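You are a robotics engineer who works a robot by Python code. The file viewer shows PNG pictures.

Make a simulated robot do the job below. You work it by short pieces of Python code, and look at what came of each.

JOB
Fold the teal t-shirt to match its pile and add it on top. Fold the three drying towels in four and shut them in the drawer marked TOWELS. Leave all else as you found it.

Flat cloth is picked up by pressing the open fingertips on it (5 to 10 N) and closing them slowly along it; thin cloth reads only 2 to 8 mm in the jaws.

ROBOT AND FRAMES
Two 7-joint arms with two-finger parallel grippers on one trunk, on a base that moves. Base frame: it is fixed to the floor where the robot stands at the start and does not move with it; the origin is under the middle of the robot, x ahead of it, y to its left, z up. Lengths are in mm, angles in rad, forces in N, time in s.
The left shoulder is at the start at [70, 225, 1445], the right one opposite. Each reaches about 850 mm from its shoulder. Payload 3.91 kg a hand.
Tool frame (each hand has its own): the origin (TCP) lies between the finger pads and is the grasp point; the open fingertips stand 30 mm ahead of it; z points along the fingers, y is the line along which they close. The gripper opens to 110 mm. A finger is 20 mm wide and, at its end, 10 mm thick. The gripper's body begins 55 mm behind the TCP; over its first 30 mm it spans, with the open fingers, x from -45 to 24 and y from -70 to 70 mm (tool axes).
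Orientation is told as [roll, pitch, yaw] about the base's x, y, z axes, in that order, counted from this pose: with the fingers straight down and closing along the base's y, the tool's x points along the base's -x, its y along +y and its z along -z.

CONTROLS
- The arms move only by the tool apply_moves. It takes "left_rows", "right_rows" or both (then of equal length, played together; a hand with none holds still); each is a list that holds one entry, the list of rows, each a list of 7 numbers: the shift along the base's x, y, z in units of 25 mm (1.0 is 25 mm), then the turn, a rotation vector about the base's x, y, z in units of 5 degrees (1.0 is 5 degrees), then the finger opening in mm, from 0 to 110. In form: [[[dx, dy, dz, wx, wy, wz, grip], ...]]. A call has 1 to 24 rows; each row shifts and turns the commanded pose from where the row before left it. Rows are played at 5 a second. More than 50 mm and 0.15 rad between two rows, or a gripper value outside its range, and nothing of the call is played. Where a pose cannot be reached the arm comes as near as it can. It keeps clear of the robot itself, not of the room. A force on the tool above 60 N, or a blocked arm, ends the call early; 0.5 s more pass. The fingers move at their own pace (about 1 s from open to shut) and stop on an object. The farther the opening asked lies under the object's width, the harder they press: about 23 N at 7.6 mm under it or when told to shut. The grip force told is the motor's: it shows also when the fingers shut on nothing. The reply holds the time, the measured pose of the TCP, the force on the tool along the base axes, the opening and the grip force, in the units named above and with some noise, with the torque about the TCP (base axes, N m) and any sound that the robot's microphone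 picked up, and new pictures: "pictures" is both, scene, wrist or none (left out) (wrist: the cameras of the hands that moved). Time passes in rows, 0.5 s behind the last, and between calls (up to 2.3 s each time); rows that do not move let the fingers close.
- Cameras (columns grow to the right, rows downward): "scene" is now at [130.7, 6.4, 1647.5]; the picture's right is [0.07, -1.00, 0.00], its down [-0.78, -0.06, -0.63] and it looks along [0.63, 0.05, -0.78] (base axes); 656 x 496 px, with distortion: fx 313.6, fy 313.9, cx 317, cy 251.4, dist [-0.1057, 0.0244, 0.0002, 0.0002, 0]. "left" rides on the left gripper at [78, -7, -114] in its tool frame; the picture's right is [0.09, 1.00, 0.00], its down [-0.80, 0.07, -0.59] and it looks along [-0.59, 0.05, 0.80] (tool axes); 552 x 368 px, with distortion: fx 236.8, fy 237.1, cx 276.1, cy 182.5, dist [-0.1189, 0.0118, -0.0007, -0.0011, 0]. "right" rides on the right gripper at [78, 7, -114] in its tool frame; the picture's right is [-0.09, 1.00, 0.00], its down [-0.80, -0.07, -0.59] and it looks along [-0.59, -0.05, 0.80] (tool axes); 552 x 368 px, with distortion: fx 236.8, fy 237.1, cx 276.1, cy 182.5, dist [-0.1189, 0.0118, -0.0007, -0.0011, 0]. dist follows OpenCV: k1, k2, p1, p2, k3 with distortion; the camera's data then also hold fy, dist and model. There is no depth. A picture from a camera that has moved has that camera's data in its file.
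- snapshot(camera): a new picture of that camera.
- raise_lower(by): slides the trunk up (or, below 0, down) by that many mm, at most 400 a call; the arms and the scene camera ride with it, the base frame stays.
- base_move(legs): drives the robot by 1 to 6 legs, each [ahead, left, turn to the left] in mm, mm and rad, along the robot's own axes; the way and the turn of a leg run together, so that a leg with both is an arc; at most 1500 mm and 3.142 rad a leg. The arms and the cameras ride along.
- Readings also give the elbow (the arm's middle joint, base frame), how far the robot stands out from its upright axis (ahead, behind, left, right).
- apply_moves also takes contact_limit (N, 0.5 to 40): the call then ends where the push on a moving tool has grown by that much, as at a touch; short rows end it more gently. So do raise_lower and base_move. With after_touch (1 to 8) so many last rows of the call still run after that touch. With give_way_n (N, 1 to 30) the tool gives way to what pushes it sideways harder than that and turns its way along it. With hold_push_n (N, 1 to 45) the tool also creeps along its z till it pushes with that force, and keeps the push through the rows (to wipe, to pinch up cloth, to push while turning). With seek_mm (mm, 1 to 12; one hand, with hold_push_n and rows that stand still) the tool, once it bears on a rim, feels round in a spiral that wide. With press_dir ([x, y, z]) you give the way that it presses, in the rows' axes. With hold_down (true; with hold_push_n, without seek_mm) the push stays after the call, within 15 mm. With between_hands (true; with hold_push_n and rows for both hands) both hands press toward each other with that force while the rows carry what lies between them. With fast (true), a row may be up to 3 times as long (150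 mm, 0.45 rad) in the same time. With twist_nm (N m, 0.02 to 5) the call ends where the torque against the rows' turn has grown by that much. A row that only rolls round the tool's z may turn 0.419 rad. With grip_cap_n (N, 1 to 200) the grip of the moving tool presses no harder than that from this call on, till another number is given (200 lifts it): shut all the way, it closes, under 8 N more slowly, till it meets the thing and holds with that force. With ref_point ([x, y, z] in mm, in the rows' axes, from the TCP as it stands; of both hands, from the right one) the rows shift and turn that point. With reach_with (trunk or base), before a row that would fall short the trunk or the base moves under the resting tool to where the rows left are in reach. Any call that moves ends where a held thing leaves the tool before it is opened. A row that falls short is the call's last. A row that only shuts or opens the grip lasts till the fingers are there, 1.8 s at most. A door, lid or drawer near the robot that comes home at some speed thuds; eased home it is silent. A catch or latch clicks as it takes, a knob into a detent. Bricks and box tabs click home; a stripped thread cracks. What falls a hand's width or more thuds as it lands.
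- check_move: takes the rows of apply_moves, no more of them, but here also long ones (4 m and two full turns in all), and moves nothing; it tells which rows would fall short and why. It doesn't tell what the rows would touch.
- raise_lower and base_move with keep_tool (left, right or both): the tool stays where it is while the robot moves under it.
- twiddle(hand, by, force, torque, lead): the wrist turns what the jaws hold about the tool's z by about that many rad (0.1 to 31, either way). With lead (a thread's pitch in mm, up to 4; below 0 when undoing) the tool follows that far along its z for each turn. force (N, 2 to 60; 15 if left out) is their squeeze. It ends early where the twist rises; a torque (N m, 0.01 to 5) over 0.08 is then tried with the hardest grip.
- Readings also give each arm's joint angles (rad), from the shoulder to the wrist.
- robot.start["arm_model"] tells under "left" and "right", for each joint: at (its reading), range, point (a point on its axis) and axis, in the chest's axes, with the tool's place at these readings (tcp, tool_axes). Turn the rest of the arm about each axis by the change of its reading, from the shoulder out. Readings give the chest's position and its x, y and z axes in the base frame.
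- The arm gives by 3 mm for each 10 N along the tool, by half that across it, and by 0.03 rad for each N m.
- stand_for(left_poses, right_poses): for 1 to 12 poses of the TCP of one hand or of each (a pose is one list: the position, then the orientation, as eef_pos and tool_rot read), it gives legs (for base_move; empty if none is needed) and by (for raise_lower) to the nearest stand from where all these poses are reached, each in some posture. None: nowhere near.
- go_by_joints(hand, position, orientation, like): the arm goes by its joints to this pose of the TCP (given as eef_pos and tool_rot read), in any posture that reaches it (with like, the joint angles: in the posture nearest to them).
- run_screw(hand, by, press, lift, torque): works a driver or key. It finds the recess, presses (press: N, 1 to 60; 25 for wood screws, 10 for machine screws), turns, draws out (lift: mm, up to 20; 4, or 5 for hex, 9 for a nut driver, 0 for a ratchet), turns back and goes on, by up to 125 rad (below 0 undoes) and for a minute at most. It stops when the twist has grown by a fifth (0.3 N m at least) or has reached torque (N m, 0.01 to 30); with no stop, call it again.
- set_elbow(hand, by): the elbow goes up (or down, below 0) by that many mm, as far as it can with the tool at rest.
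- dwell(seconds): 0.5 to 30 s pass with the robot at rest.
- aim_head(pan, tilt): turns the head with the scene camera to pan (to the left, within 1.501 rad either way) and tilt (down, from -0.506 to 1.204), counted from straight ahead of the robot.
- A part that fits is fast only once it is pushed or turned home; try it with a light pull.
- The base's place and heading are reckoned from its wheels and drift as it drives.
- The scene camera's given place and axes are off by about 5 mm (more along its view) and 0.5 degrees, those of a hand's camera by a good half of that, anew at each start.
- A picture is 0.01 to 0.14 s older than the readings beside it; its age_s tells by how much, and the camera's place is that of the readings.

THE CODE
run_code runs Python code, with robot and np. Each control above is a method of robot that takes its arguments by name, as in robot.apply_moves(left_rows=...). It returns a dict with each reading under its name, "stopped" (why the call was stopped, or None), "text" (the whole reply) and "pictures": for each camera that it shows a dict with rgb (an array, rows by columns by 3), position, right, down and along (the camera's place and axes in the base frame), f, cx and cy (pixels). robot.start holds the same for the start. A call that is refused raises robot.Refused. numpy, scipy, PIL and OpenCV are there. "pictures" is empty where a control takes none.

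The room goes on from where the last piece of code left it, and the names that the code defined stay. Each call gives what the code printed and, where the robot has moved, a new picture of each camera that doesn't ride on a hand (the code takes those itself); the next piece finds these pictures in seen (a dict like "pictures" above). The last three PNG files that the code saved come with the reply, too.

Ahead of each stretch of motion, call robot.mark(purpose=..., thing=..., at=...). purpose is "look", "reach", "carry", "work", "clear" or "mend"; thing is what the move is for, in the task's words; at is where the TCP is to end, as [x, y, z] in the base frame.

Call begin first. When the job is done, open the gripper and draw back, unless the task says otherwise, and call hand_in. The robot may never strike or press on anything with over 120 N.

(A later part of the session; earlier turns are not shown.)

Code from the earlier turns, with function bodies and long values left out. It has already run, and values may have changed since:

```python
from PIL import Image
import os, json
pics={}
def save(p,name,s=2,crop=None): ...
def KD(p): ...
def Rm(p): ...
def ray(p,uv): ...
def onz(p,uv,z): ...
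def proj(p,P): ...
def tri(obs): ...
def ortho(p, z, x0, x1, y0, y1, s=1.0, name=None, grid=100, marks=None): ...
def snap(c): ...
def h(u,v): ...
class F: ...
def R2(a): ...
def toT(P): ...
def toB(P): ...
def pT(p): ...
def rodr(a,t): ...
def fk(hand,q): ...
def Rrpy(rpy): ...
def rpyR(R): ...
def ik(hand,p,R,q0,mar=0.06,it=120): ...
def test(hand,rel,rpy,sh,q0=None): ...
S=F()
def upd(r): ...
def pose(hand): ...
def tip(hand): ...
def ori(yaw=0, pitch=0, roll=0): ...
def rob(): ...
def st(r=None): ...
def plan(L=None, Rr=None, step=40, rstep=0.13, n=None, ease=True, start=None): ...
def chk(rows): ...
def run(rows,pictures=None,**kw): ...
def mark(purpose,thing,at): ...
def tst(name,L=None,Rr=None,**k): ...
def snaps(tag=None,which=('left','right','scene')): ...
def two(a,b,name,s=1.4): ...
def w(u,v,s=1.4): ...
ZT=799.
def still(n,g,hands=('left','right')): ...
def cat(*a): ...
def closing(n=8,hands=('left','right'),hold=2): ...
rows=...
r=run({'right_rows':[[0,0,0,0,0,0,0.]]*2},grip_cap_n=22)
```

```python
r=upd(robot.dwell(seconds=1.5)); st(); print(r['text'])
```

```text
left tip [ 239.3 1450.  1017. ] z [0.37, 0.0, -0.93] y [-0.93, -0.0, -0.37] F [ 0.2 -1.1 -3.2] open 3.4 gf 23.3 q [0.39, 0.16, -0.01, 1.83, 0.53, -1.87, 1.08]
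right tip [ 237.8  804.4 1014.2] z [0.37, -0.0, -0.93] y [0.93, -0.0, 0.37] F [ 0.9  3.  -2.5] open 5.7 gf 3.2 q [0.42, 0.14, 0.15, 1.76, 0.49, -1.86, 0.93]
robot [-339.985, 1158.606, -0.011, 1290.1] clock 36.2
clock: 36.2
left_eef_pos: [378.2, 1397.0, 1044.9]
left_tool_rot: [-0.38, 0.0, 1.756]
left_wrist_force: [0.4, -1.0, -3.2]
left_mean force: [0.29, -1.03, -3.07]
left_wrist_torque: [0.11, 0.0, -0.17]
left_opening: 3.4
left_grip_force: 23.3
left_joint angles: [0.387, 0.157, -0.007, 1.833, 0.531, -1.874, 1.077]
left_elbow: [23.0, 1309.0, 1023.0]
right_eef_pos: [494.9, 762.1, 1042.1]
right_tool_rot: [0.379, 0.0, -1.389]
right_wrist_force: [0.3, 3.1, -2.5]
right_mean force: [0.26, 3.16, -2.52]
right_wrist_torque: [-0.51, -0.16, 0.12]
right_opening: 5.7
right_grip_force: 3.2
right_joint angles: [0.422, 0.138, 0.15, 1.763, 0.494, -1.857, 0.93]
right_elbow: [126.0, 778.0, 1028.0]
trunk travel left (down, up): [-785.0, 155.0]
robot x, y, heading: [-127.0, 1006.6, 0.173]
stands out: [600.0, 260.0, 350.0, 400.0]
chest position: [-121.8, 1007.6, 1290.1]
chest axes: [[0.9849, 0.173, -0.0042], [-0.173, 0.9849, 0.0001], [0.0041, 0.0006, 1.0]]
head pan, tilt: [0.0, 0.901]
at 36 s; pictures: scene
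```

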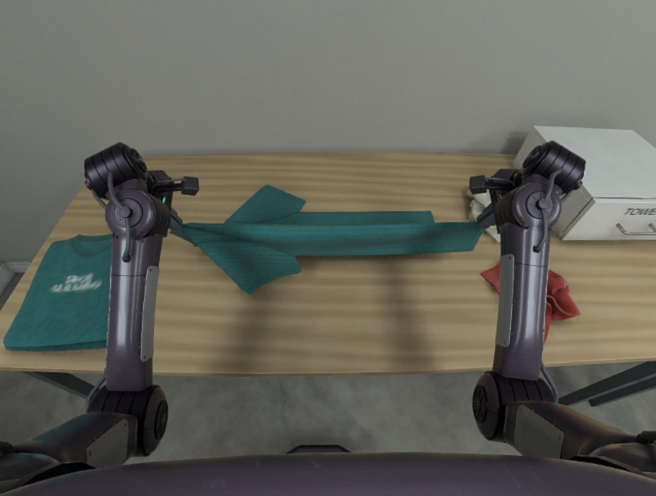

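```python
r=run({'right_rows':[[0,0,0,0,0,0,0.]]*3},grip_cap_n=200); st()
```

```text
left tip [ 239.3 1450.  1017. ] z [0.37, 0.0, -0.93] y [-0.93, -0.0, -0.37] F [ 0.  -0.9 -3.2] open 3.4 gf 22.8 q [0.39, 0.16, -0.01, 1.83, 0.53, -1.87, 1.08]
right tip [ 237.9  804.4 1014.2] z [0.37, -0.0, -0.93] y [0.93, -0.0, 0.37] F [ 0.9  3.  -2.5] open 5.7 gf 2.6 q [0.42, 0.14, 0.15, 1.76, 0.49, -1.86, 0.93]
robot [-339.985, 1158.606, -0.011, 1290.1] clock 36.9
  > right joints allow a turn about the tool's z of: [2.443, -0.524]
at 37 s; pictures: scene
```

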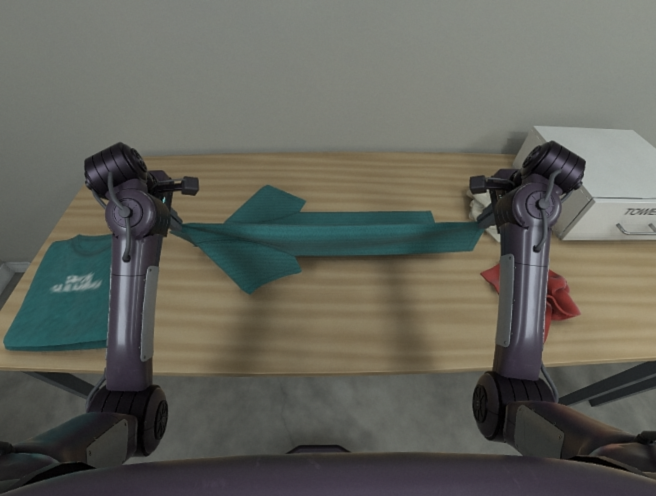

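```python
p_before=snap('right')
mark("work","teal t-shirt",[200,1450,1355])
r=run(plan([([220,1449,1180],ori(90,46))],[([220,806,1180],ori(-90,46))],step=25),pictures='wrist'); st()
two(r['pictures']['left'],r['pictures']['right'],'w.png')
save(np.hstack([p_before['rgb'][110:200,225:325],r['pictures']['right']['rgb'][110:200,225:325]]),'c.png',6)
```

```text
left tip [ 220.4 1449.  1180.5] z [0.72, 0.0, -0.69] y [-0.69, -0.0, -0.72] F [-2.7 -0.1 -3.2] open 3.4 gf 23.0 q [0.45, 0.17, 0.04, 2.2, 0.56, -1.89, 1.08]
right tip [ 220.9  806.3 1180.3] z [0.72, 0.0, -0.7] y [0.7, 0.0, 0.72] F [ 3.8  3.3 -1.1] open 5.7 gf 2.8 q [0.51, 0.09, 0.23, 2.12, 0.52, -1.9, 0.86]
robot [-339.985, 1158.606, -0.011, 1290.1] clock 39.0
  > left joints allow a turn about the tool's z of: [0.698, -2.094]
  > right joints allow a turn about the tool's z of: [2.443, -0.524]
at 39 s; pictures: scene, w.png, c.png
```

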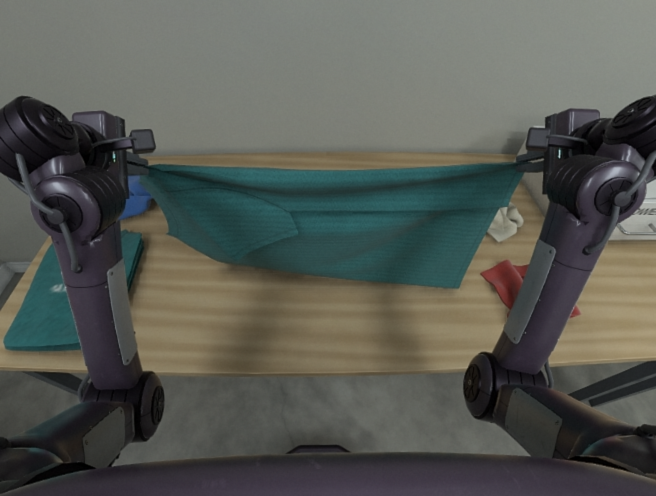

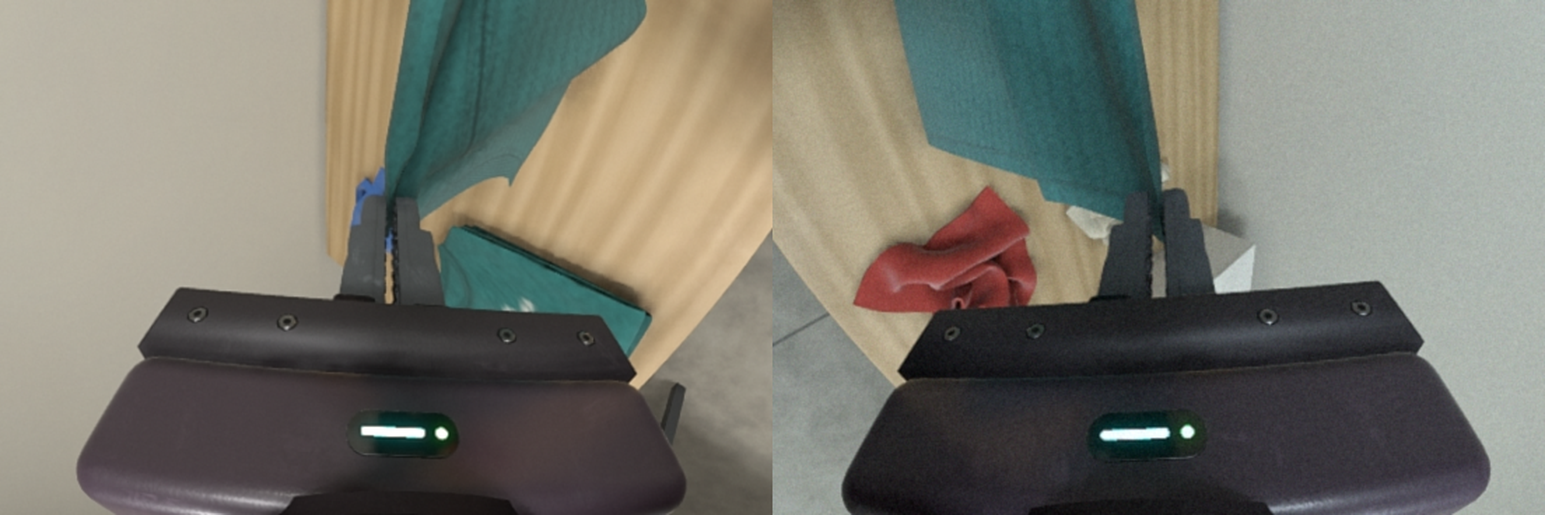

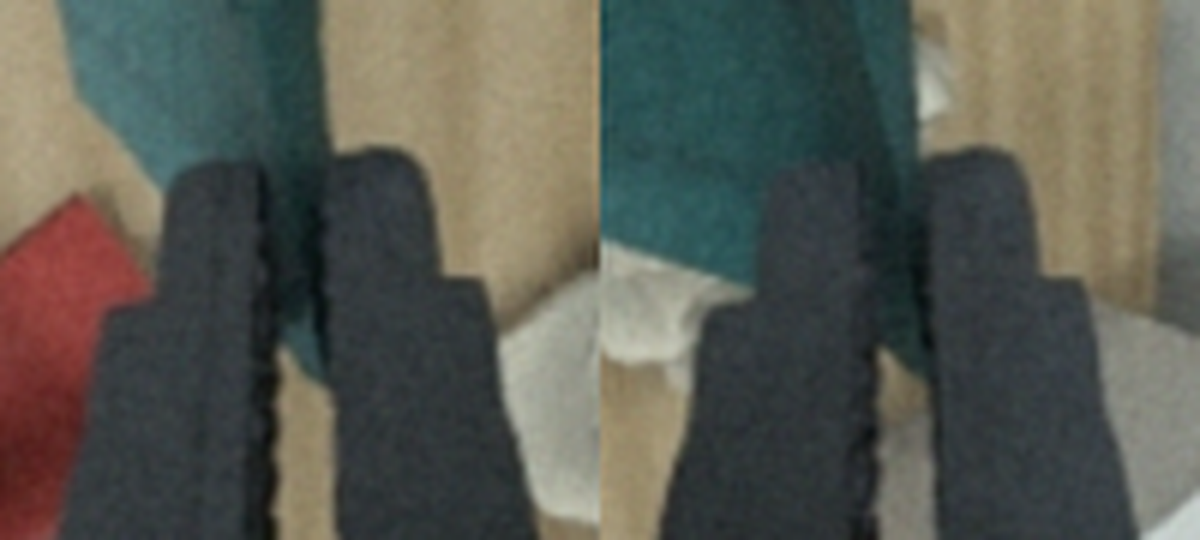

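```python
rows=plan([([200,1449,1345],ori(90,70))],[([200,806,1345],ori(-90,70))],step=25); print(chk(rows))
r=run(rows); st()
o=snaps(); two(o['left'],o['right'],'w.png'); save(o['scene'],'s.png',1.5)
```

```text
every row is in reach
left tip [ 199.6 1448.9 1344.1] z [0.94, -0.0, -0.34] y [-0.34, -0.0, -0.94] F [-2.4  0.8 -3. ] open 3.4 gf 23.2 q [0.69, 0.14, 0.07, 2.35, 0.56, -1.85, 1.04]
right tip [ 199.4  805.7 1344.3] z [0.94, -0.0, -0.35] y [0.35, -0.0, 0.94] F [ 4.4  3.9 -1.8] open 5.7 gf 2.1 q [0.77, 0.04, 0.28, 2.26, 0.56, -1.88, 0.8]
robot [-339.985, 1158.606, -0.011, 1290.1] clock 43.1
  > left joints allow a turn about the tool's z of: [0.698, -2.094]
  > right joints allow a turn about the tool's z of: [2.443, -0.349]
at 43 s; pictures: scene, w.png, s.png
```

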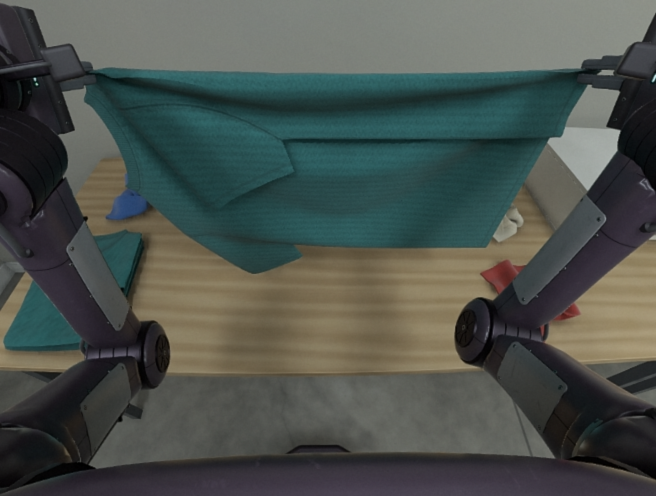

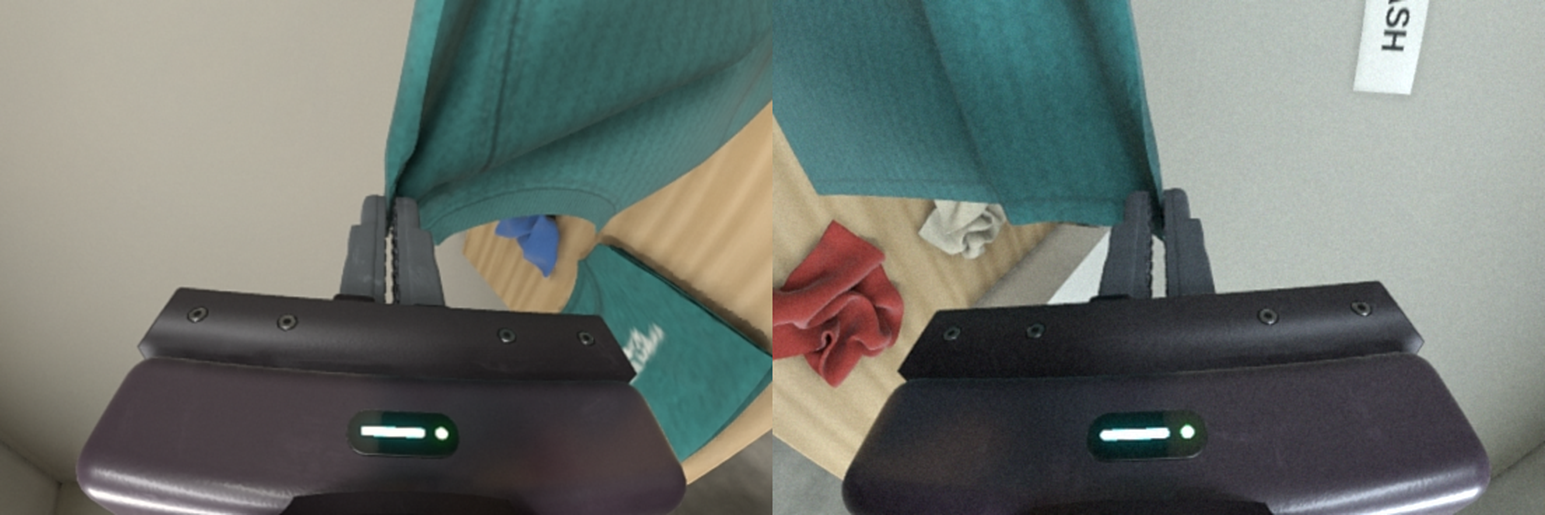

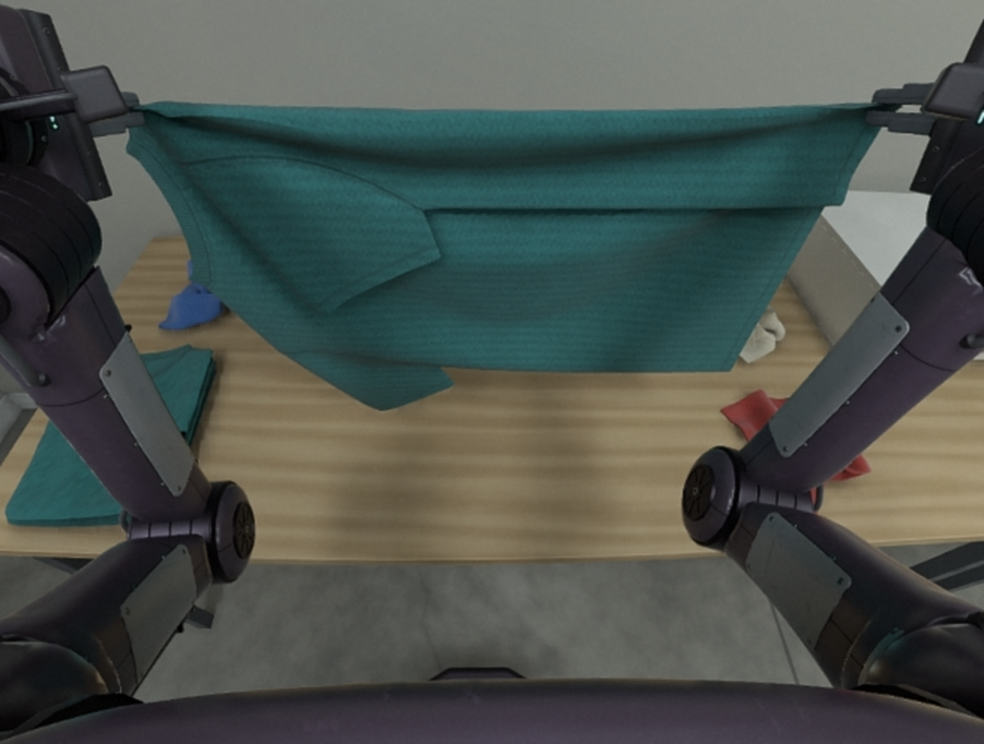

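```python
mark("work","teal t-shirt",[-80,1450,1045])
r=upd(robot.base_move(legs=[[-260,0,0]])); st()
pics['d0']=pT(r['pictures']['scene']); save(pics['d0'],'s0.png',1.5)
r=upd(robot.raise_lower(by=-110)); st()
L=tip('left'); R_=tip('right')
rows=plan([([L[0]-25,L[1],1020],ori(90,42))],[([R_[0]-25,R_[1],1020],ori(-90,42))],step=28); print(chk(rows))
```

```text
left tip [ -67.1 1453.9 1344.3] z [0.94, 0.0, -0.34] y [-0.34, -0.0, -0.94] F [-3.6  0.1 -2.2] open 3.4 gf 23.2 q [0.69, 0.14, 0.07, 2.35, 0.56, -1.85, 1.04]
right tip [ -65.5  810.6 1344.9] z [0.94, 0.0, -0.35] y [0.35, -0.0, 0.94] F [ 5.3  4.7 -1. ] open 5.7 gf 2.6 q [0.78, 0.04, 0.28, 2.26, 0.56, -1.88, 0.8]
robot [-609.845, 1162.97, -0.01, 1290.1] clock 46.0
left tip [ -67.4 1453.4 1234.7] z [0.94, 0.0, -0.34] y [-0.34, -0.0, -0.94] F [-4.5  0.7 -1.8] open 3.4 gf 23.1 q [0.69, 0.14, 0.07, 2.35, 0.56, -1.85, 1.04]
right tip [ -65.8  810.8 1235. ] z [0.94, 0.0, -0.35] y [0.35, -0.0, 0.94] F [5.6 3.2 0.5] open 5.7 gf 2.1 q [0.78, 0.04, 0.28, 2.26, 0.55, -1.88, 0.8]
robot [-609.747, 1162.952, -0.01, 1180.2] clock 48.4
every row is in reach
at 49 s; pictures: scene, s0.png
```

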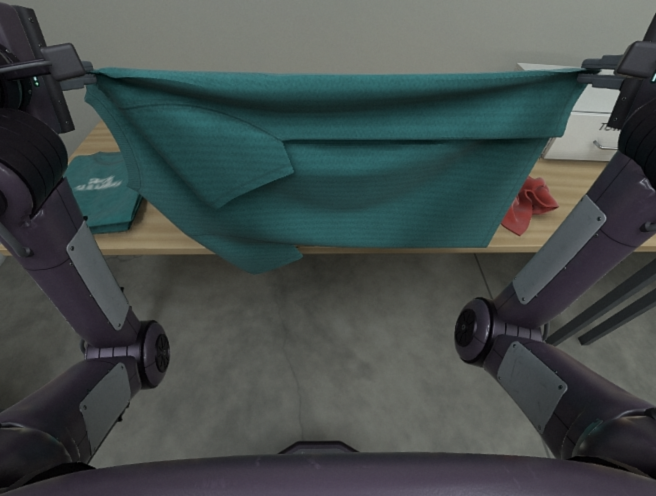

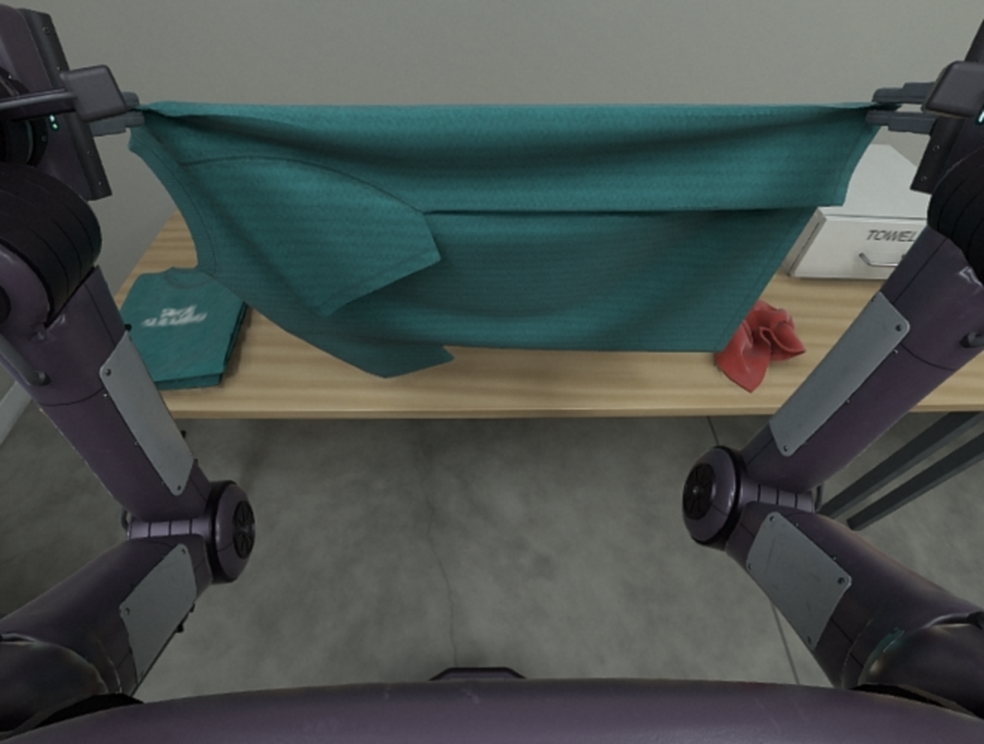

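```python
r=run(rows); st()
o=snaps(); ortho(o['scene'],ZT,-150,850,300,2050,0.85,'o.png')
```

```text
left tip [ -91.8 1453.  1019.5] z [0.67, -0.0, -0.74] y [-0.74, 0.0, -0.67] F [-3.  -0.4 -1.3] open 3.4 gf 23.1 q [0.24, 0.14, 0.07, 2.33, 0.56, -1.87, 1.04]
right tip [ -89.3  809.8 1019.7] z [0.67, 0.0, -0.74] y [0.74, -0.0, 0.67] F [1.6 3.9 0.3] open 3.8 gf 23.0 q [0.32, 0.04, 0.28, 2.25, 0.52, -1.9, 0.83]
robot [-609.765, 1162.854, -0.01, 1180.2] clock 52.6
  > left joints allow a turn about the tool's z of: [0.698, -2.094]
  > right joints allow a turn about the tool's z of: [2.443, -0.349]
at 53 s; pictures: scene, o.png
```

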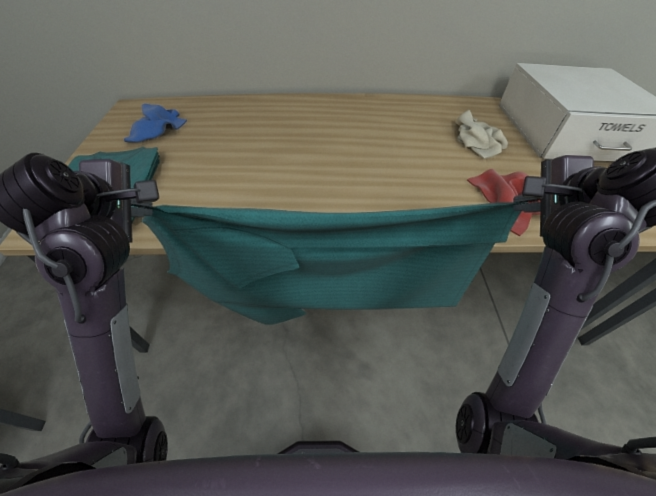

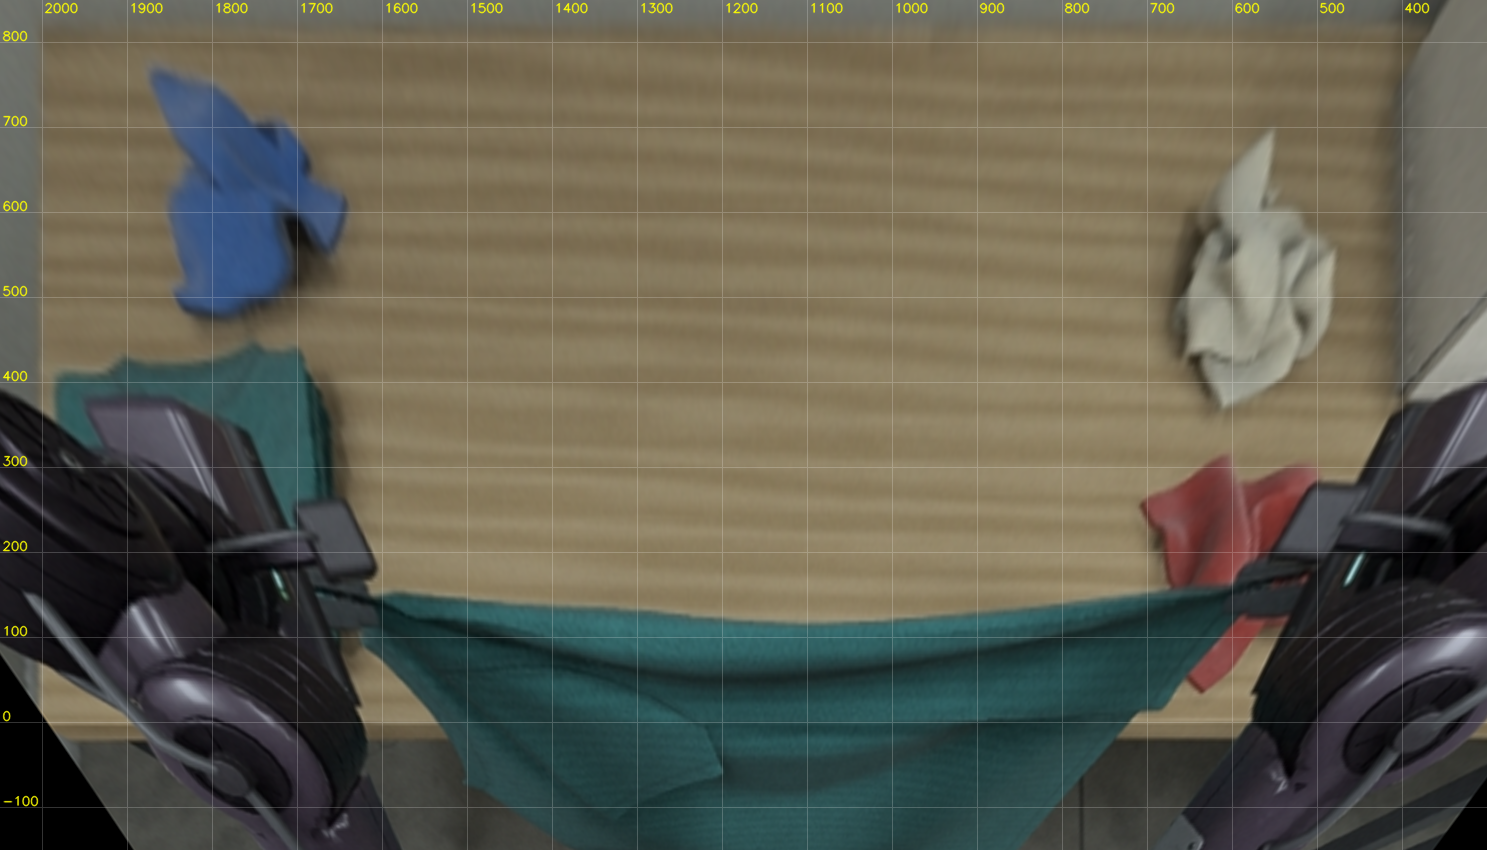

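```python
save(np.hstack([o['left']['rgb'][90:210,215:335],o['right']['rgb'][90:210,215:335]]),'c.png',6); print(toT(S.last['left_elbow']),toT(S.last['right_elbow']))
```

```text
[-445.1 1429.8  896. ] [-424.6  917.4  902. ]
at 53 s; pictures: c.png
```

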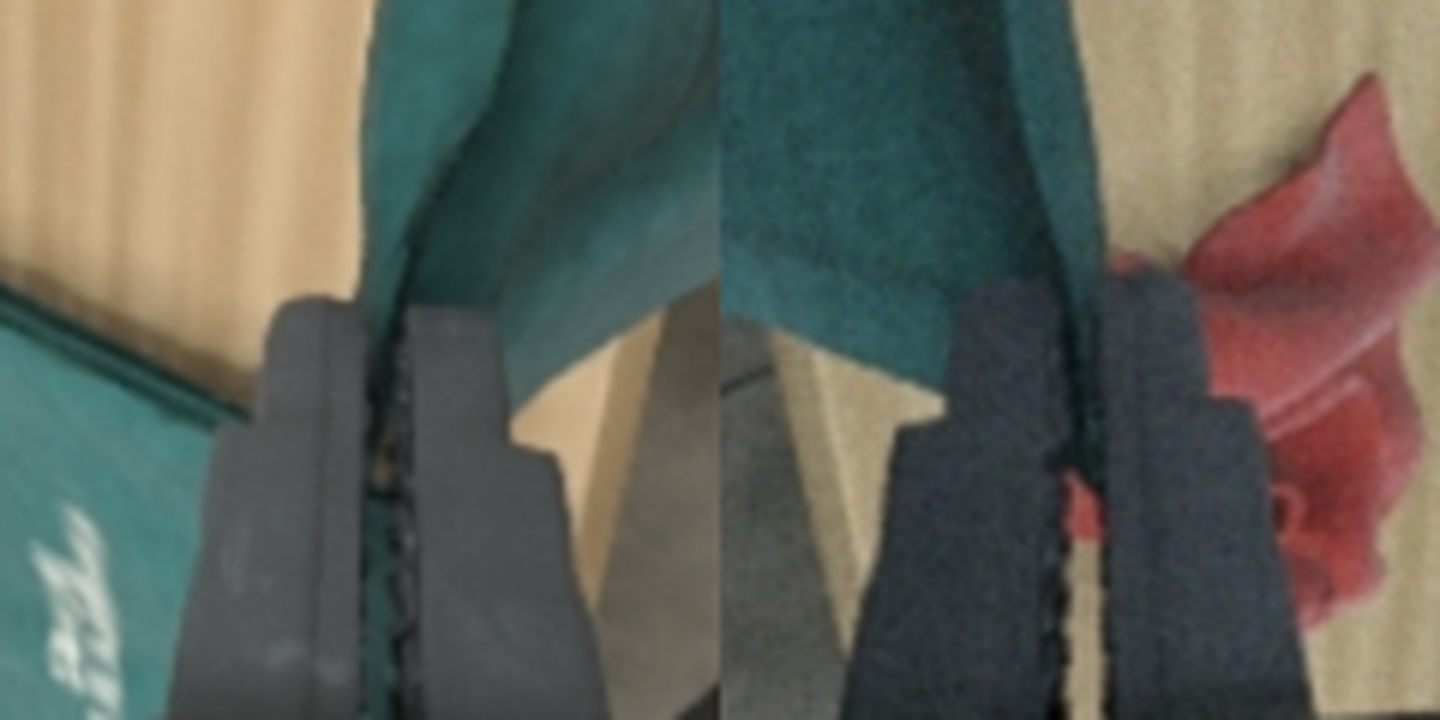

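```python
mark("work","teal t-shirt",[320,1450,1045])
r=upd(robot.base_move(legs=[[395,-4,0.0]])); st()
o=snaps(); save(o['scene'],'s.png',1.5); two(o['left'],o['right'],'w.png')
```

```text
left tip [ 303.5 1446.9 1018.5] z [0.67, -0.01, -0.75] y [-0.75, 0.0, -0.67] F [-2.3 -0.6 -1.2] open 3.4 gf 23.1 q [0.24, 0.15, 0.07, 2.33, 0.56, -1.89, 1.05]
right tip [ 303.4  804.2 1018.9] z [0.67, -0.0, -0.74] y [0.74, -0.01, 0.67] F [2.6 3.4 0.1] open 3.8 gf 22.9 q [0.32, 0.04, 0.28, 2.26, 0.52, -1.9, 0.83]
robot [-211.721, 1159.14, -0.013, 1180.1] clock 55.9
at 56 s; pictures: scene, s.png, w.png
```

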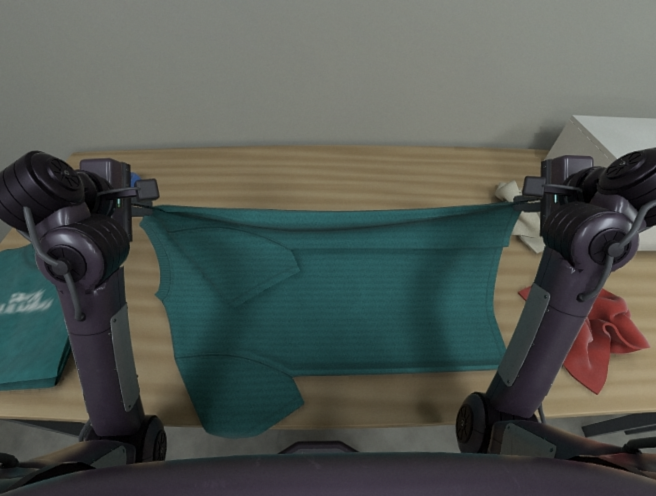

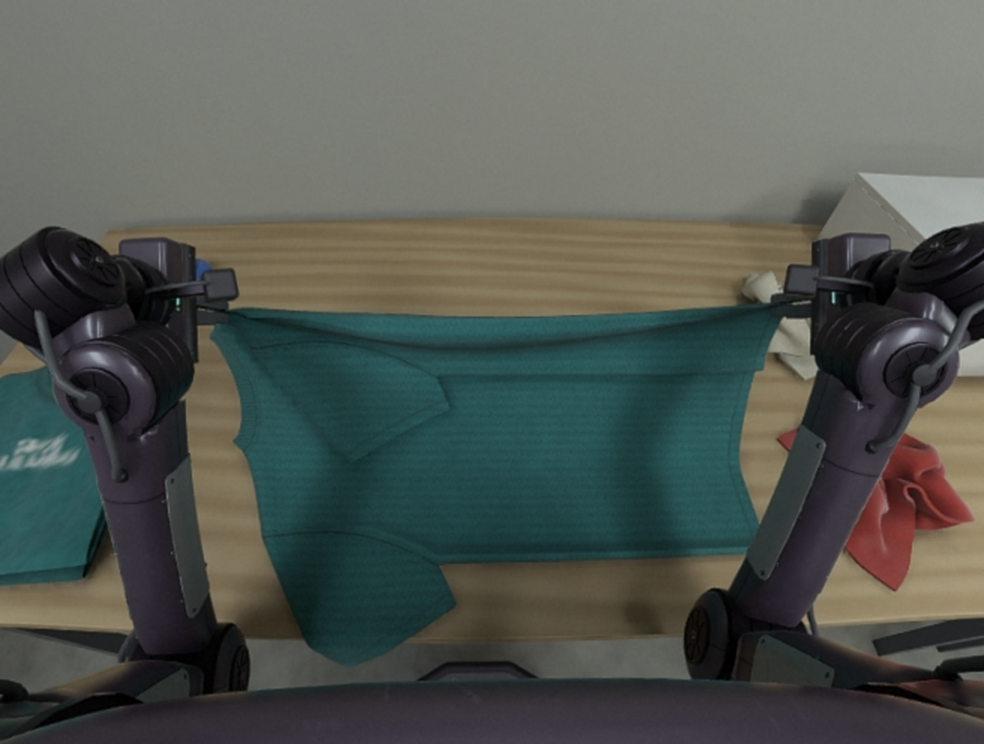

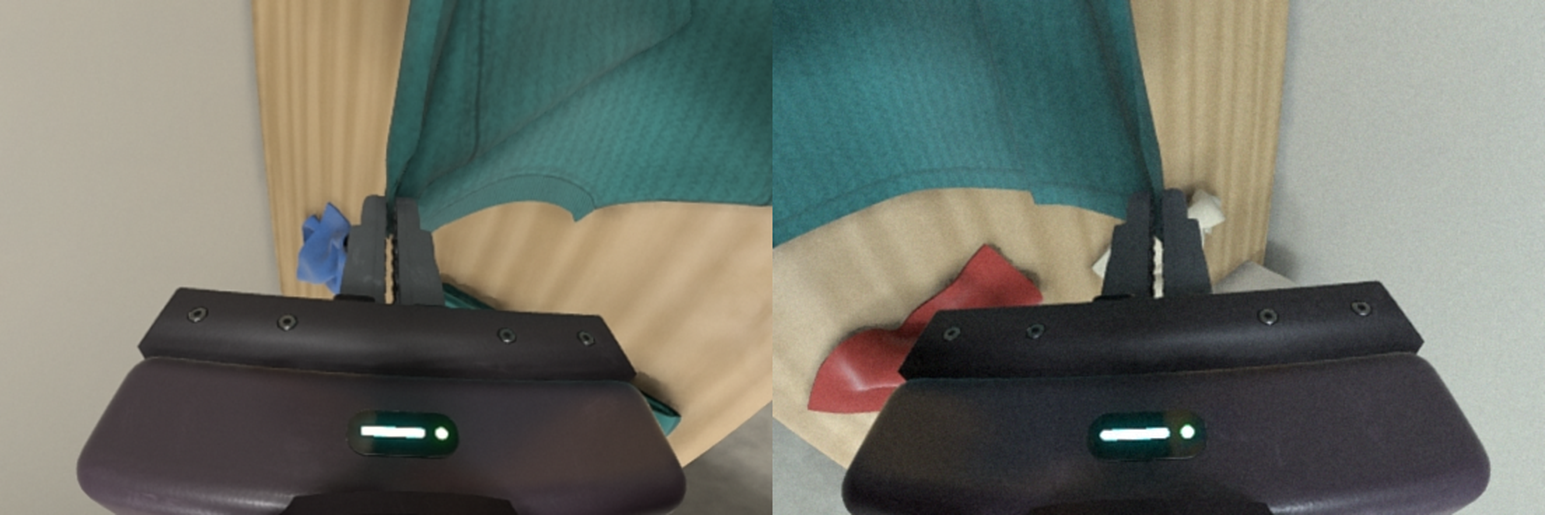

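```python
s=o['scene']
def hs(u,v,k=1.5): return ((u+.5)/k-.5,(v+.5)/k-.5)
print(onz(s,[hs(443,562),hs(740,555),hs(455,604),hs(350,667),hs(600,638),hs(200,633)],ZT))
for uf,pt in((480,0),(490,4),(500,10)):
    rows=tst('lay',[([400,1449,915],ori(90,25)),([uf,1449,812],ori(90,pt))],[([400,802,915],ori(-90,25)),([uf,802,812],ori(-90,pt))],step=22)
```

```text
[[  90.9 1194.6  799. ]
 [  89.2  821.1  799. ]
 [  41.7 1179.2  799. ]
 [ -25.7 1293.7  799. ]
 [   1.6 1015.1  799. ]
 [   3.9 1474.7  799. ]]
lay 14 every row is in reach
lay 14 every row is in reach
lay 15 every row is in reach
at 57 s; pictures: scene
```

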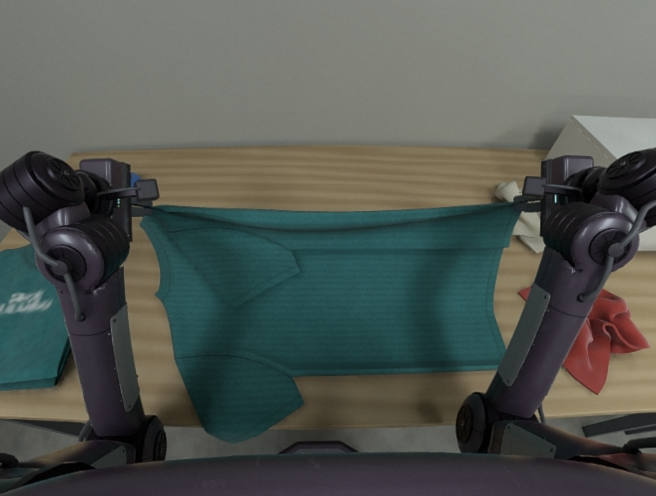

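```python
mark("work","teal t-shirt",[485,1449,842])
rows=plan([([400,1449,915],ori(90,25)),([484,1449,811],ori(90,1))],[([400,802,915],ori(-90,25)),([484,802,811],ori(-90,1))],step=22); print(chk(rows))
r=run(rows); st()
o=snaps(); two(o['left'],o['right'],'w.png'); ortho(o['scene'],ZT+2,-100,650,650,1650,1.3,'o.png')
```

```text
every row is in reach
left tip [ 483.4 1448.5  811.4] z [0.02, -0.0, -1.0] y [-1.0, 0.0, -0.02] F [1.  0.  1.2] open 3.4 gf 23.5 q [0.99, 0.07, 0.03, 0.64, 0.37, -1.61, 1.14]
right tip [482.7 802.  811.1] z [0.02, -0.0, -1.0] y [1.0, -0.0, 0.02] F [-0.   1.4 -0.1] open 3.4 gf 23.0 q [1.09, 0.14, 0.09, 0.46, 0.31, -1.53, 1.08]
robot [-214.122, 1158.265, -0.007, 1180.1] clock 61.2
  > left joints allow a turn about the tool's z of: [5.236, -2.269]
  > right joints allow a turn about the tool's z of: [2.094, -4.887]
at 61 s; pictures: scene, w.png, o.png
```

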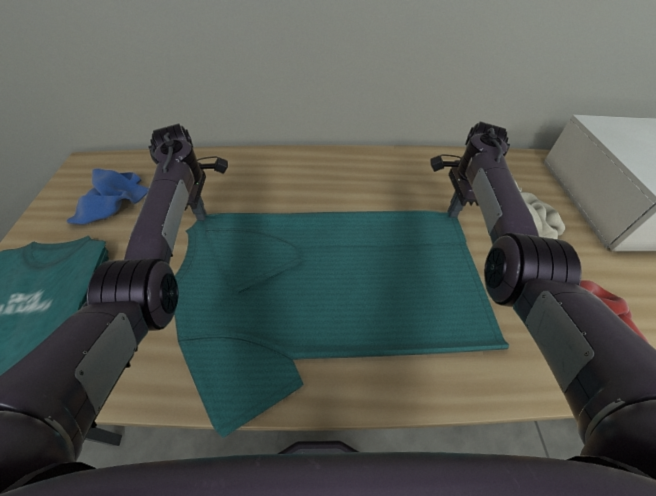

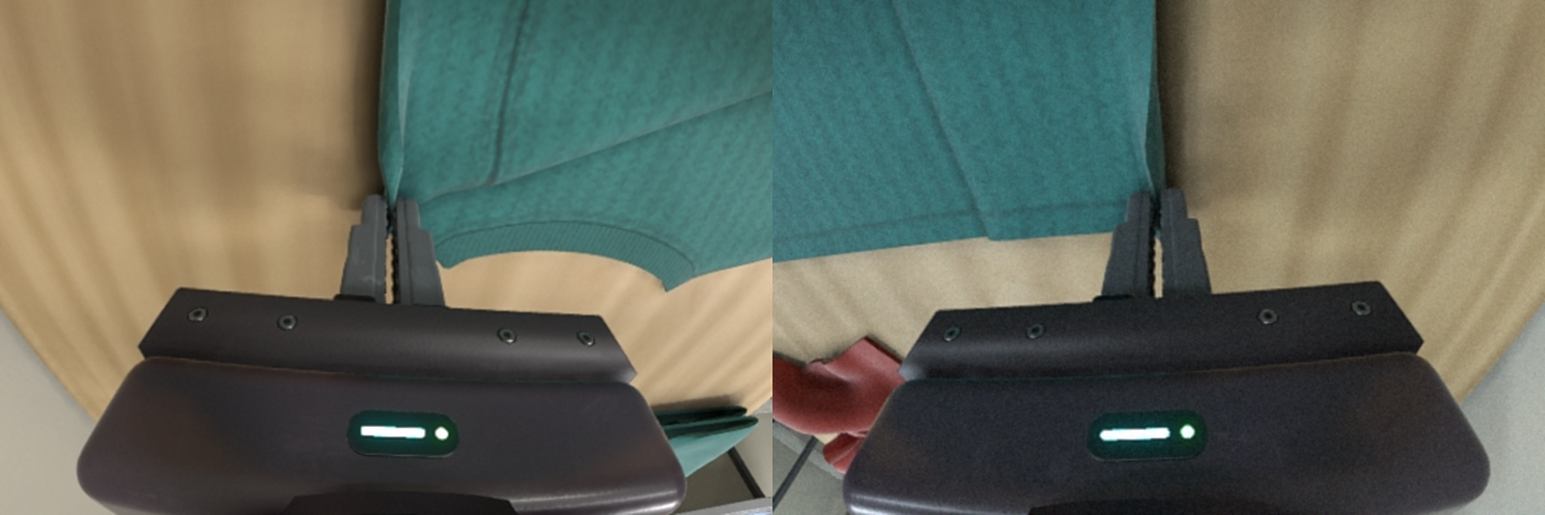

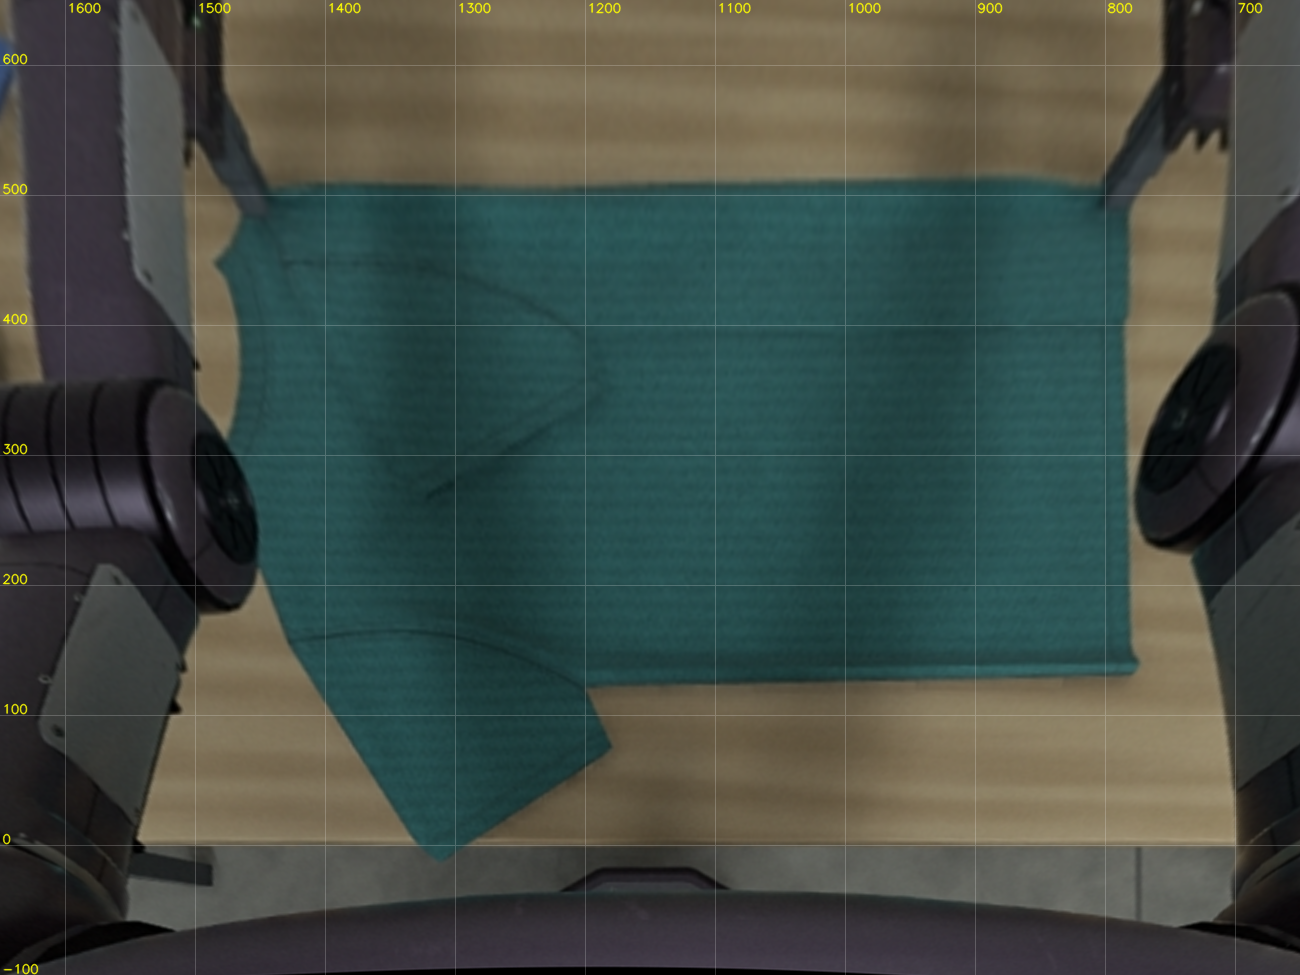

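```python
mark("clear","teal t-shirt",[320,1449,980])
r=run({'left_rows':[[0,0,0,0,0,0,30.]],'right_rows':[[0,0,0,0,0,0,30.]]})
r=run(plan([([487,1451,850],None,40)],[([486,800,850],None,40)],step=25)); 
r=upd(robot.raise_lower(by=110))
r=upd(robot.base_move(legs=[[-170,-60,0]])); st()
o=snaps(); two(o['left'],o['right'],'w.png'); ortho(o['scene'],ZT+2,-100,650,650,1650,1.3,'o.png')
```

```text
left tip [ 315.  1388.1  960. ] z [0.02, -0.0, -1.0] y [-1.0, 0.01, -0.02] F [ 2.5 -1.1 -0.7] open 40.3 gf 0.0 q [1.02, 0.08, 0.0, 0.7, 0.37, -1.7, 1.14]
right tip [311.5 737.  960.4] z [0.02, 0.0, -1.0] y [1.0, -0.0, 0.02] F [ 0.6  0.8 -0.9] open 39.5 gf 0.1 q [1.11, 0.14, 0.06, 0.53, 0.36, -1.63, 1.05]
robot [-387.096, 1096.784, -0.013, 1290.2] clock 67.4
at 67 s; pictures: scene, w.png, o.png
```

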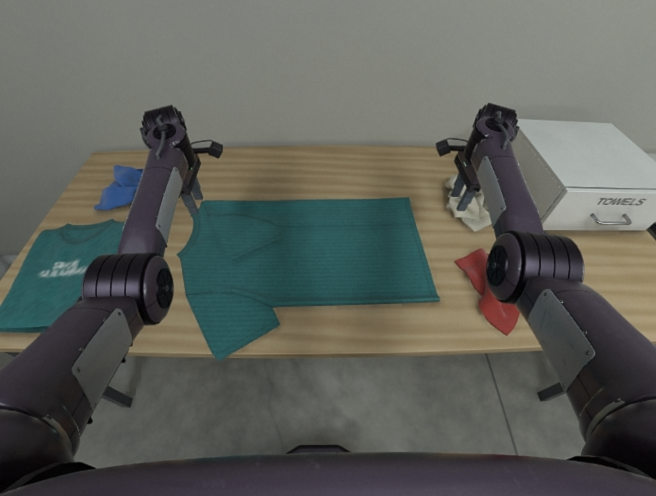

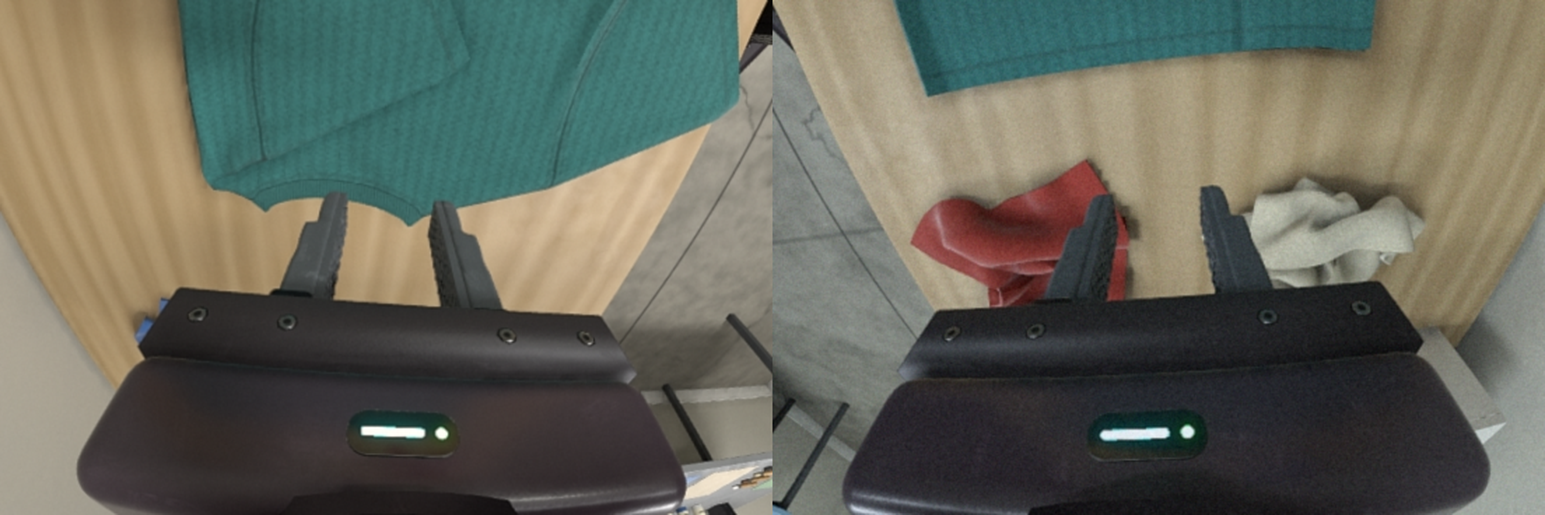

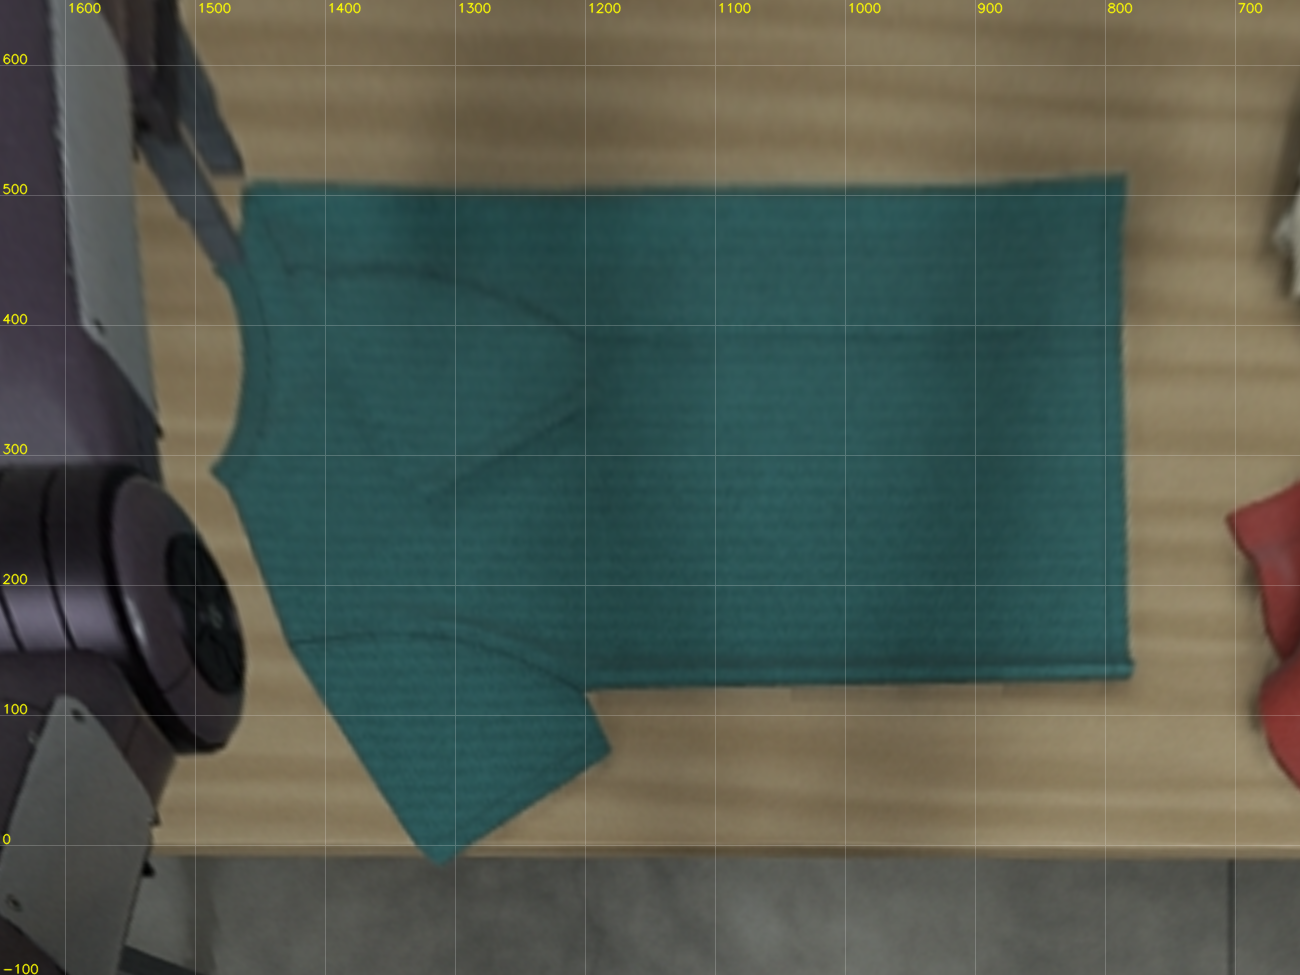

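```python
mark("reach","teal t-shirt",[30,1312,832])
rows=plan([([120,1335,900],ori(90),40),([32,1312,845],ori(90),40)],[([200,785,900],ori(-90),40),([143,797,845],ori(-90),40)],step=40); print(chk(rows))
r=run(rows); st()
def wo(o,z,boxL,boxR,s=2,grid=50):
    ims=[]
    for hnd,b in(('left',boxL),('right',boxR)):
        if b is None: continue
        ortho(o[hnd],z,*b,s,'t_.png',grid=grid,marks=[tip(hnd)]); ims.append(np.array(Image.open('t_.png')))
    os.remove('t_.png'); H=max(i.shape[0] for i in ims)
    Image.fromarray(np.hstack([np.pad(i,((0,H-i.shape[0]),(0,6),(0,0))) for i in ims])).save('wo.png')
o=snaps(); two(o['left'],o['right'],'w.png'); wo(o,801,(-60,300,1180,1500),(20,380,700,950),2.4)
```

```text
every row is in reach
left tip [  30.3 1311.9  845.3] z [0.0, 0.0, -1.0] y [-1.0, 0.0, -0.0] F [-0.   2.1  0.8] open 40.3 gf 0.1 q [-0.05, 0.21, -0.26, 1.92, 0.65, -1.87, 1.23]
right tip [142.  798.  845.4] z [0.0, 0.0, -1.0] y [1.0, -0.0, 0.0] F [-0.1  1.3 -0.7] open 39.5 gf 0.1 q [0.33, 0.12, -0.05, 1.44, 0.61, -1.8, 0.98]
robot [-386.998, 1096.766, -0.013, 1290.2] clock 70.4
  > left joints allow a turn about the tool's z of: [0.873, -2.094]
  > right joints allow a turn about the tool's z of: [2.618, -0.873]
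at 70 s; pictures: scene, w.png, wo.png
```

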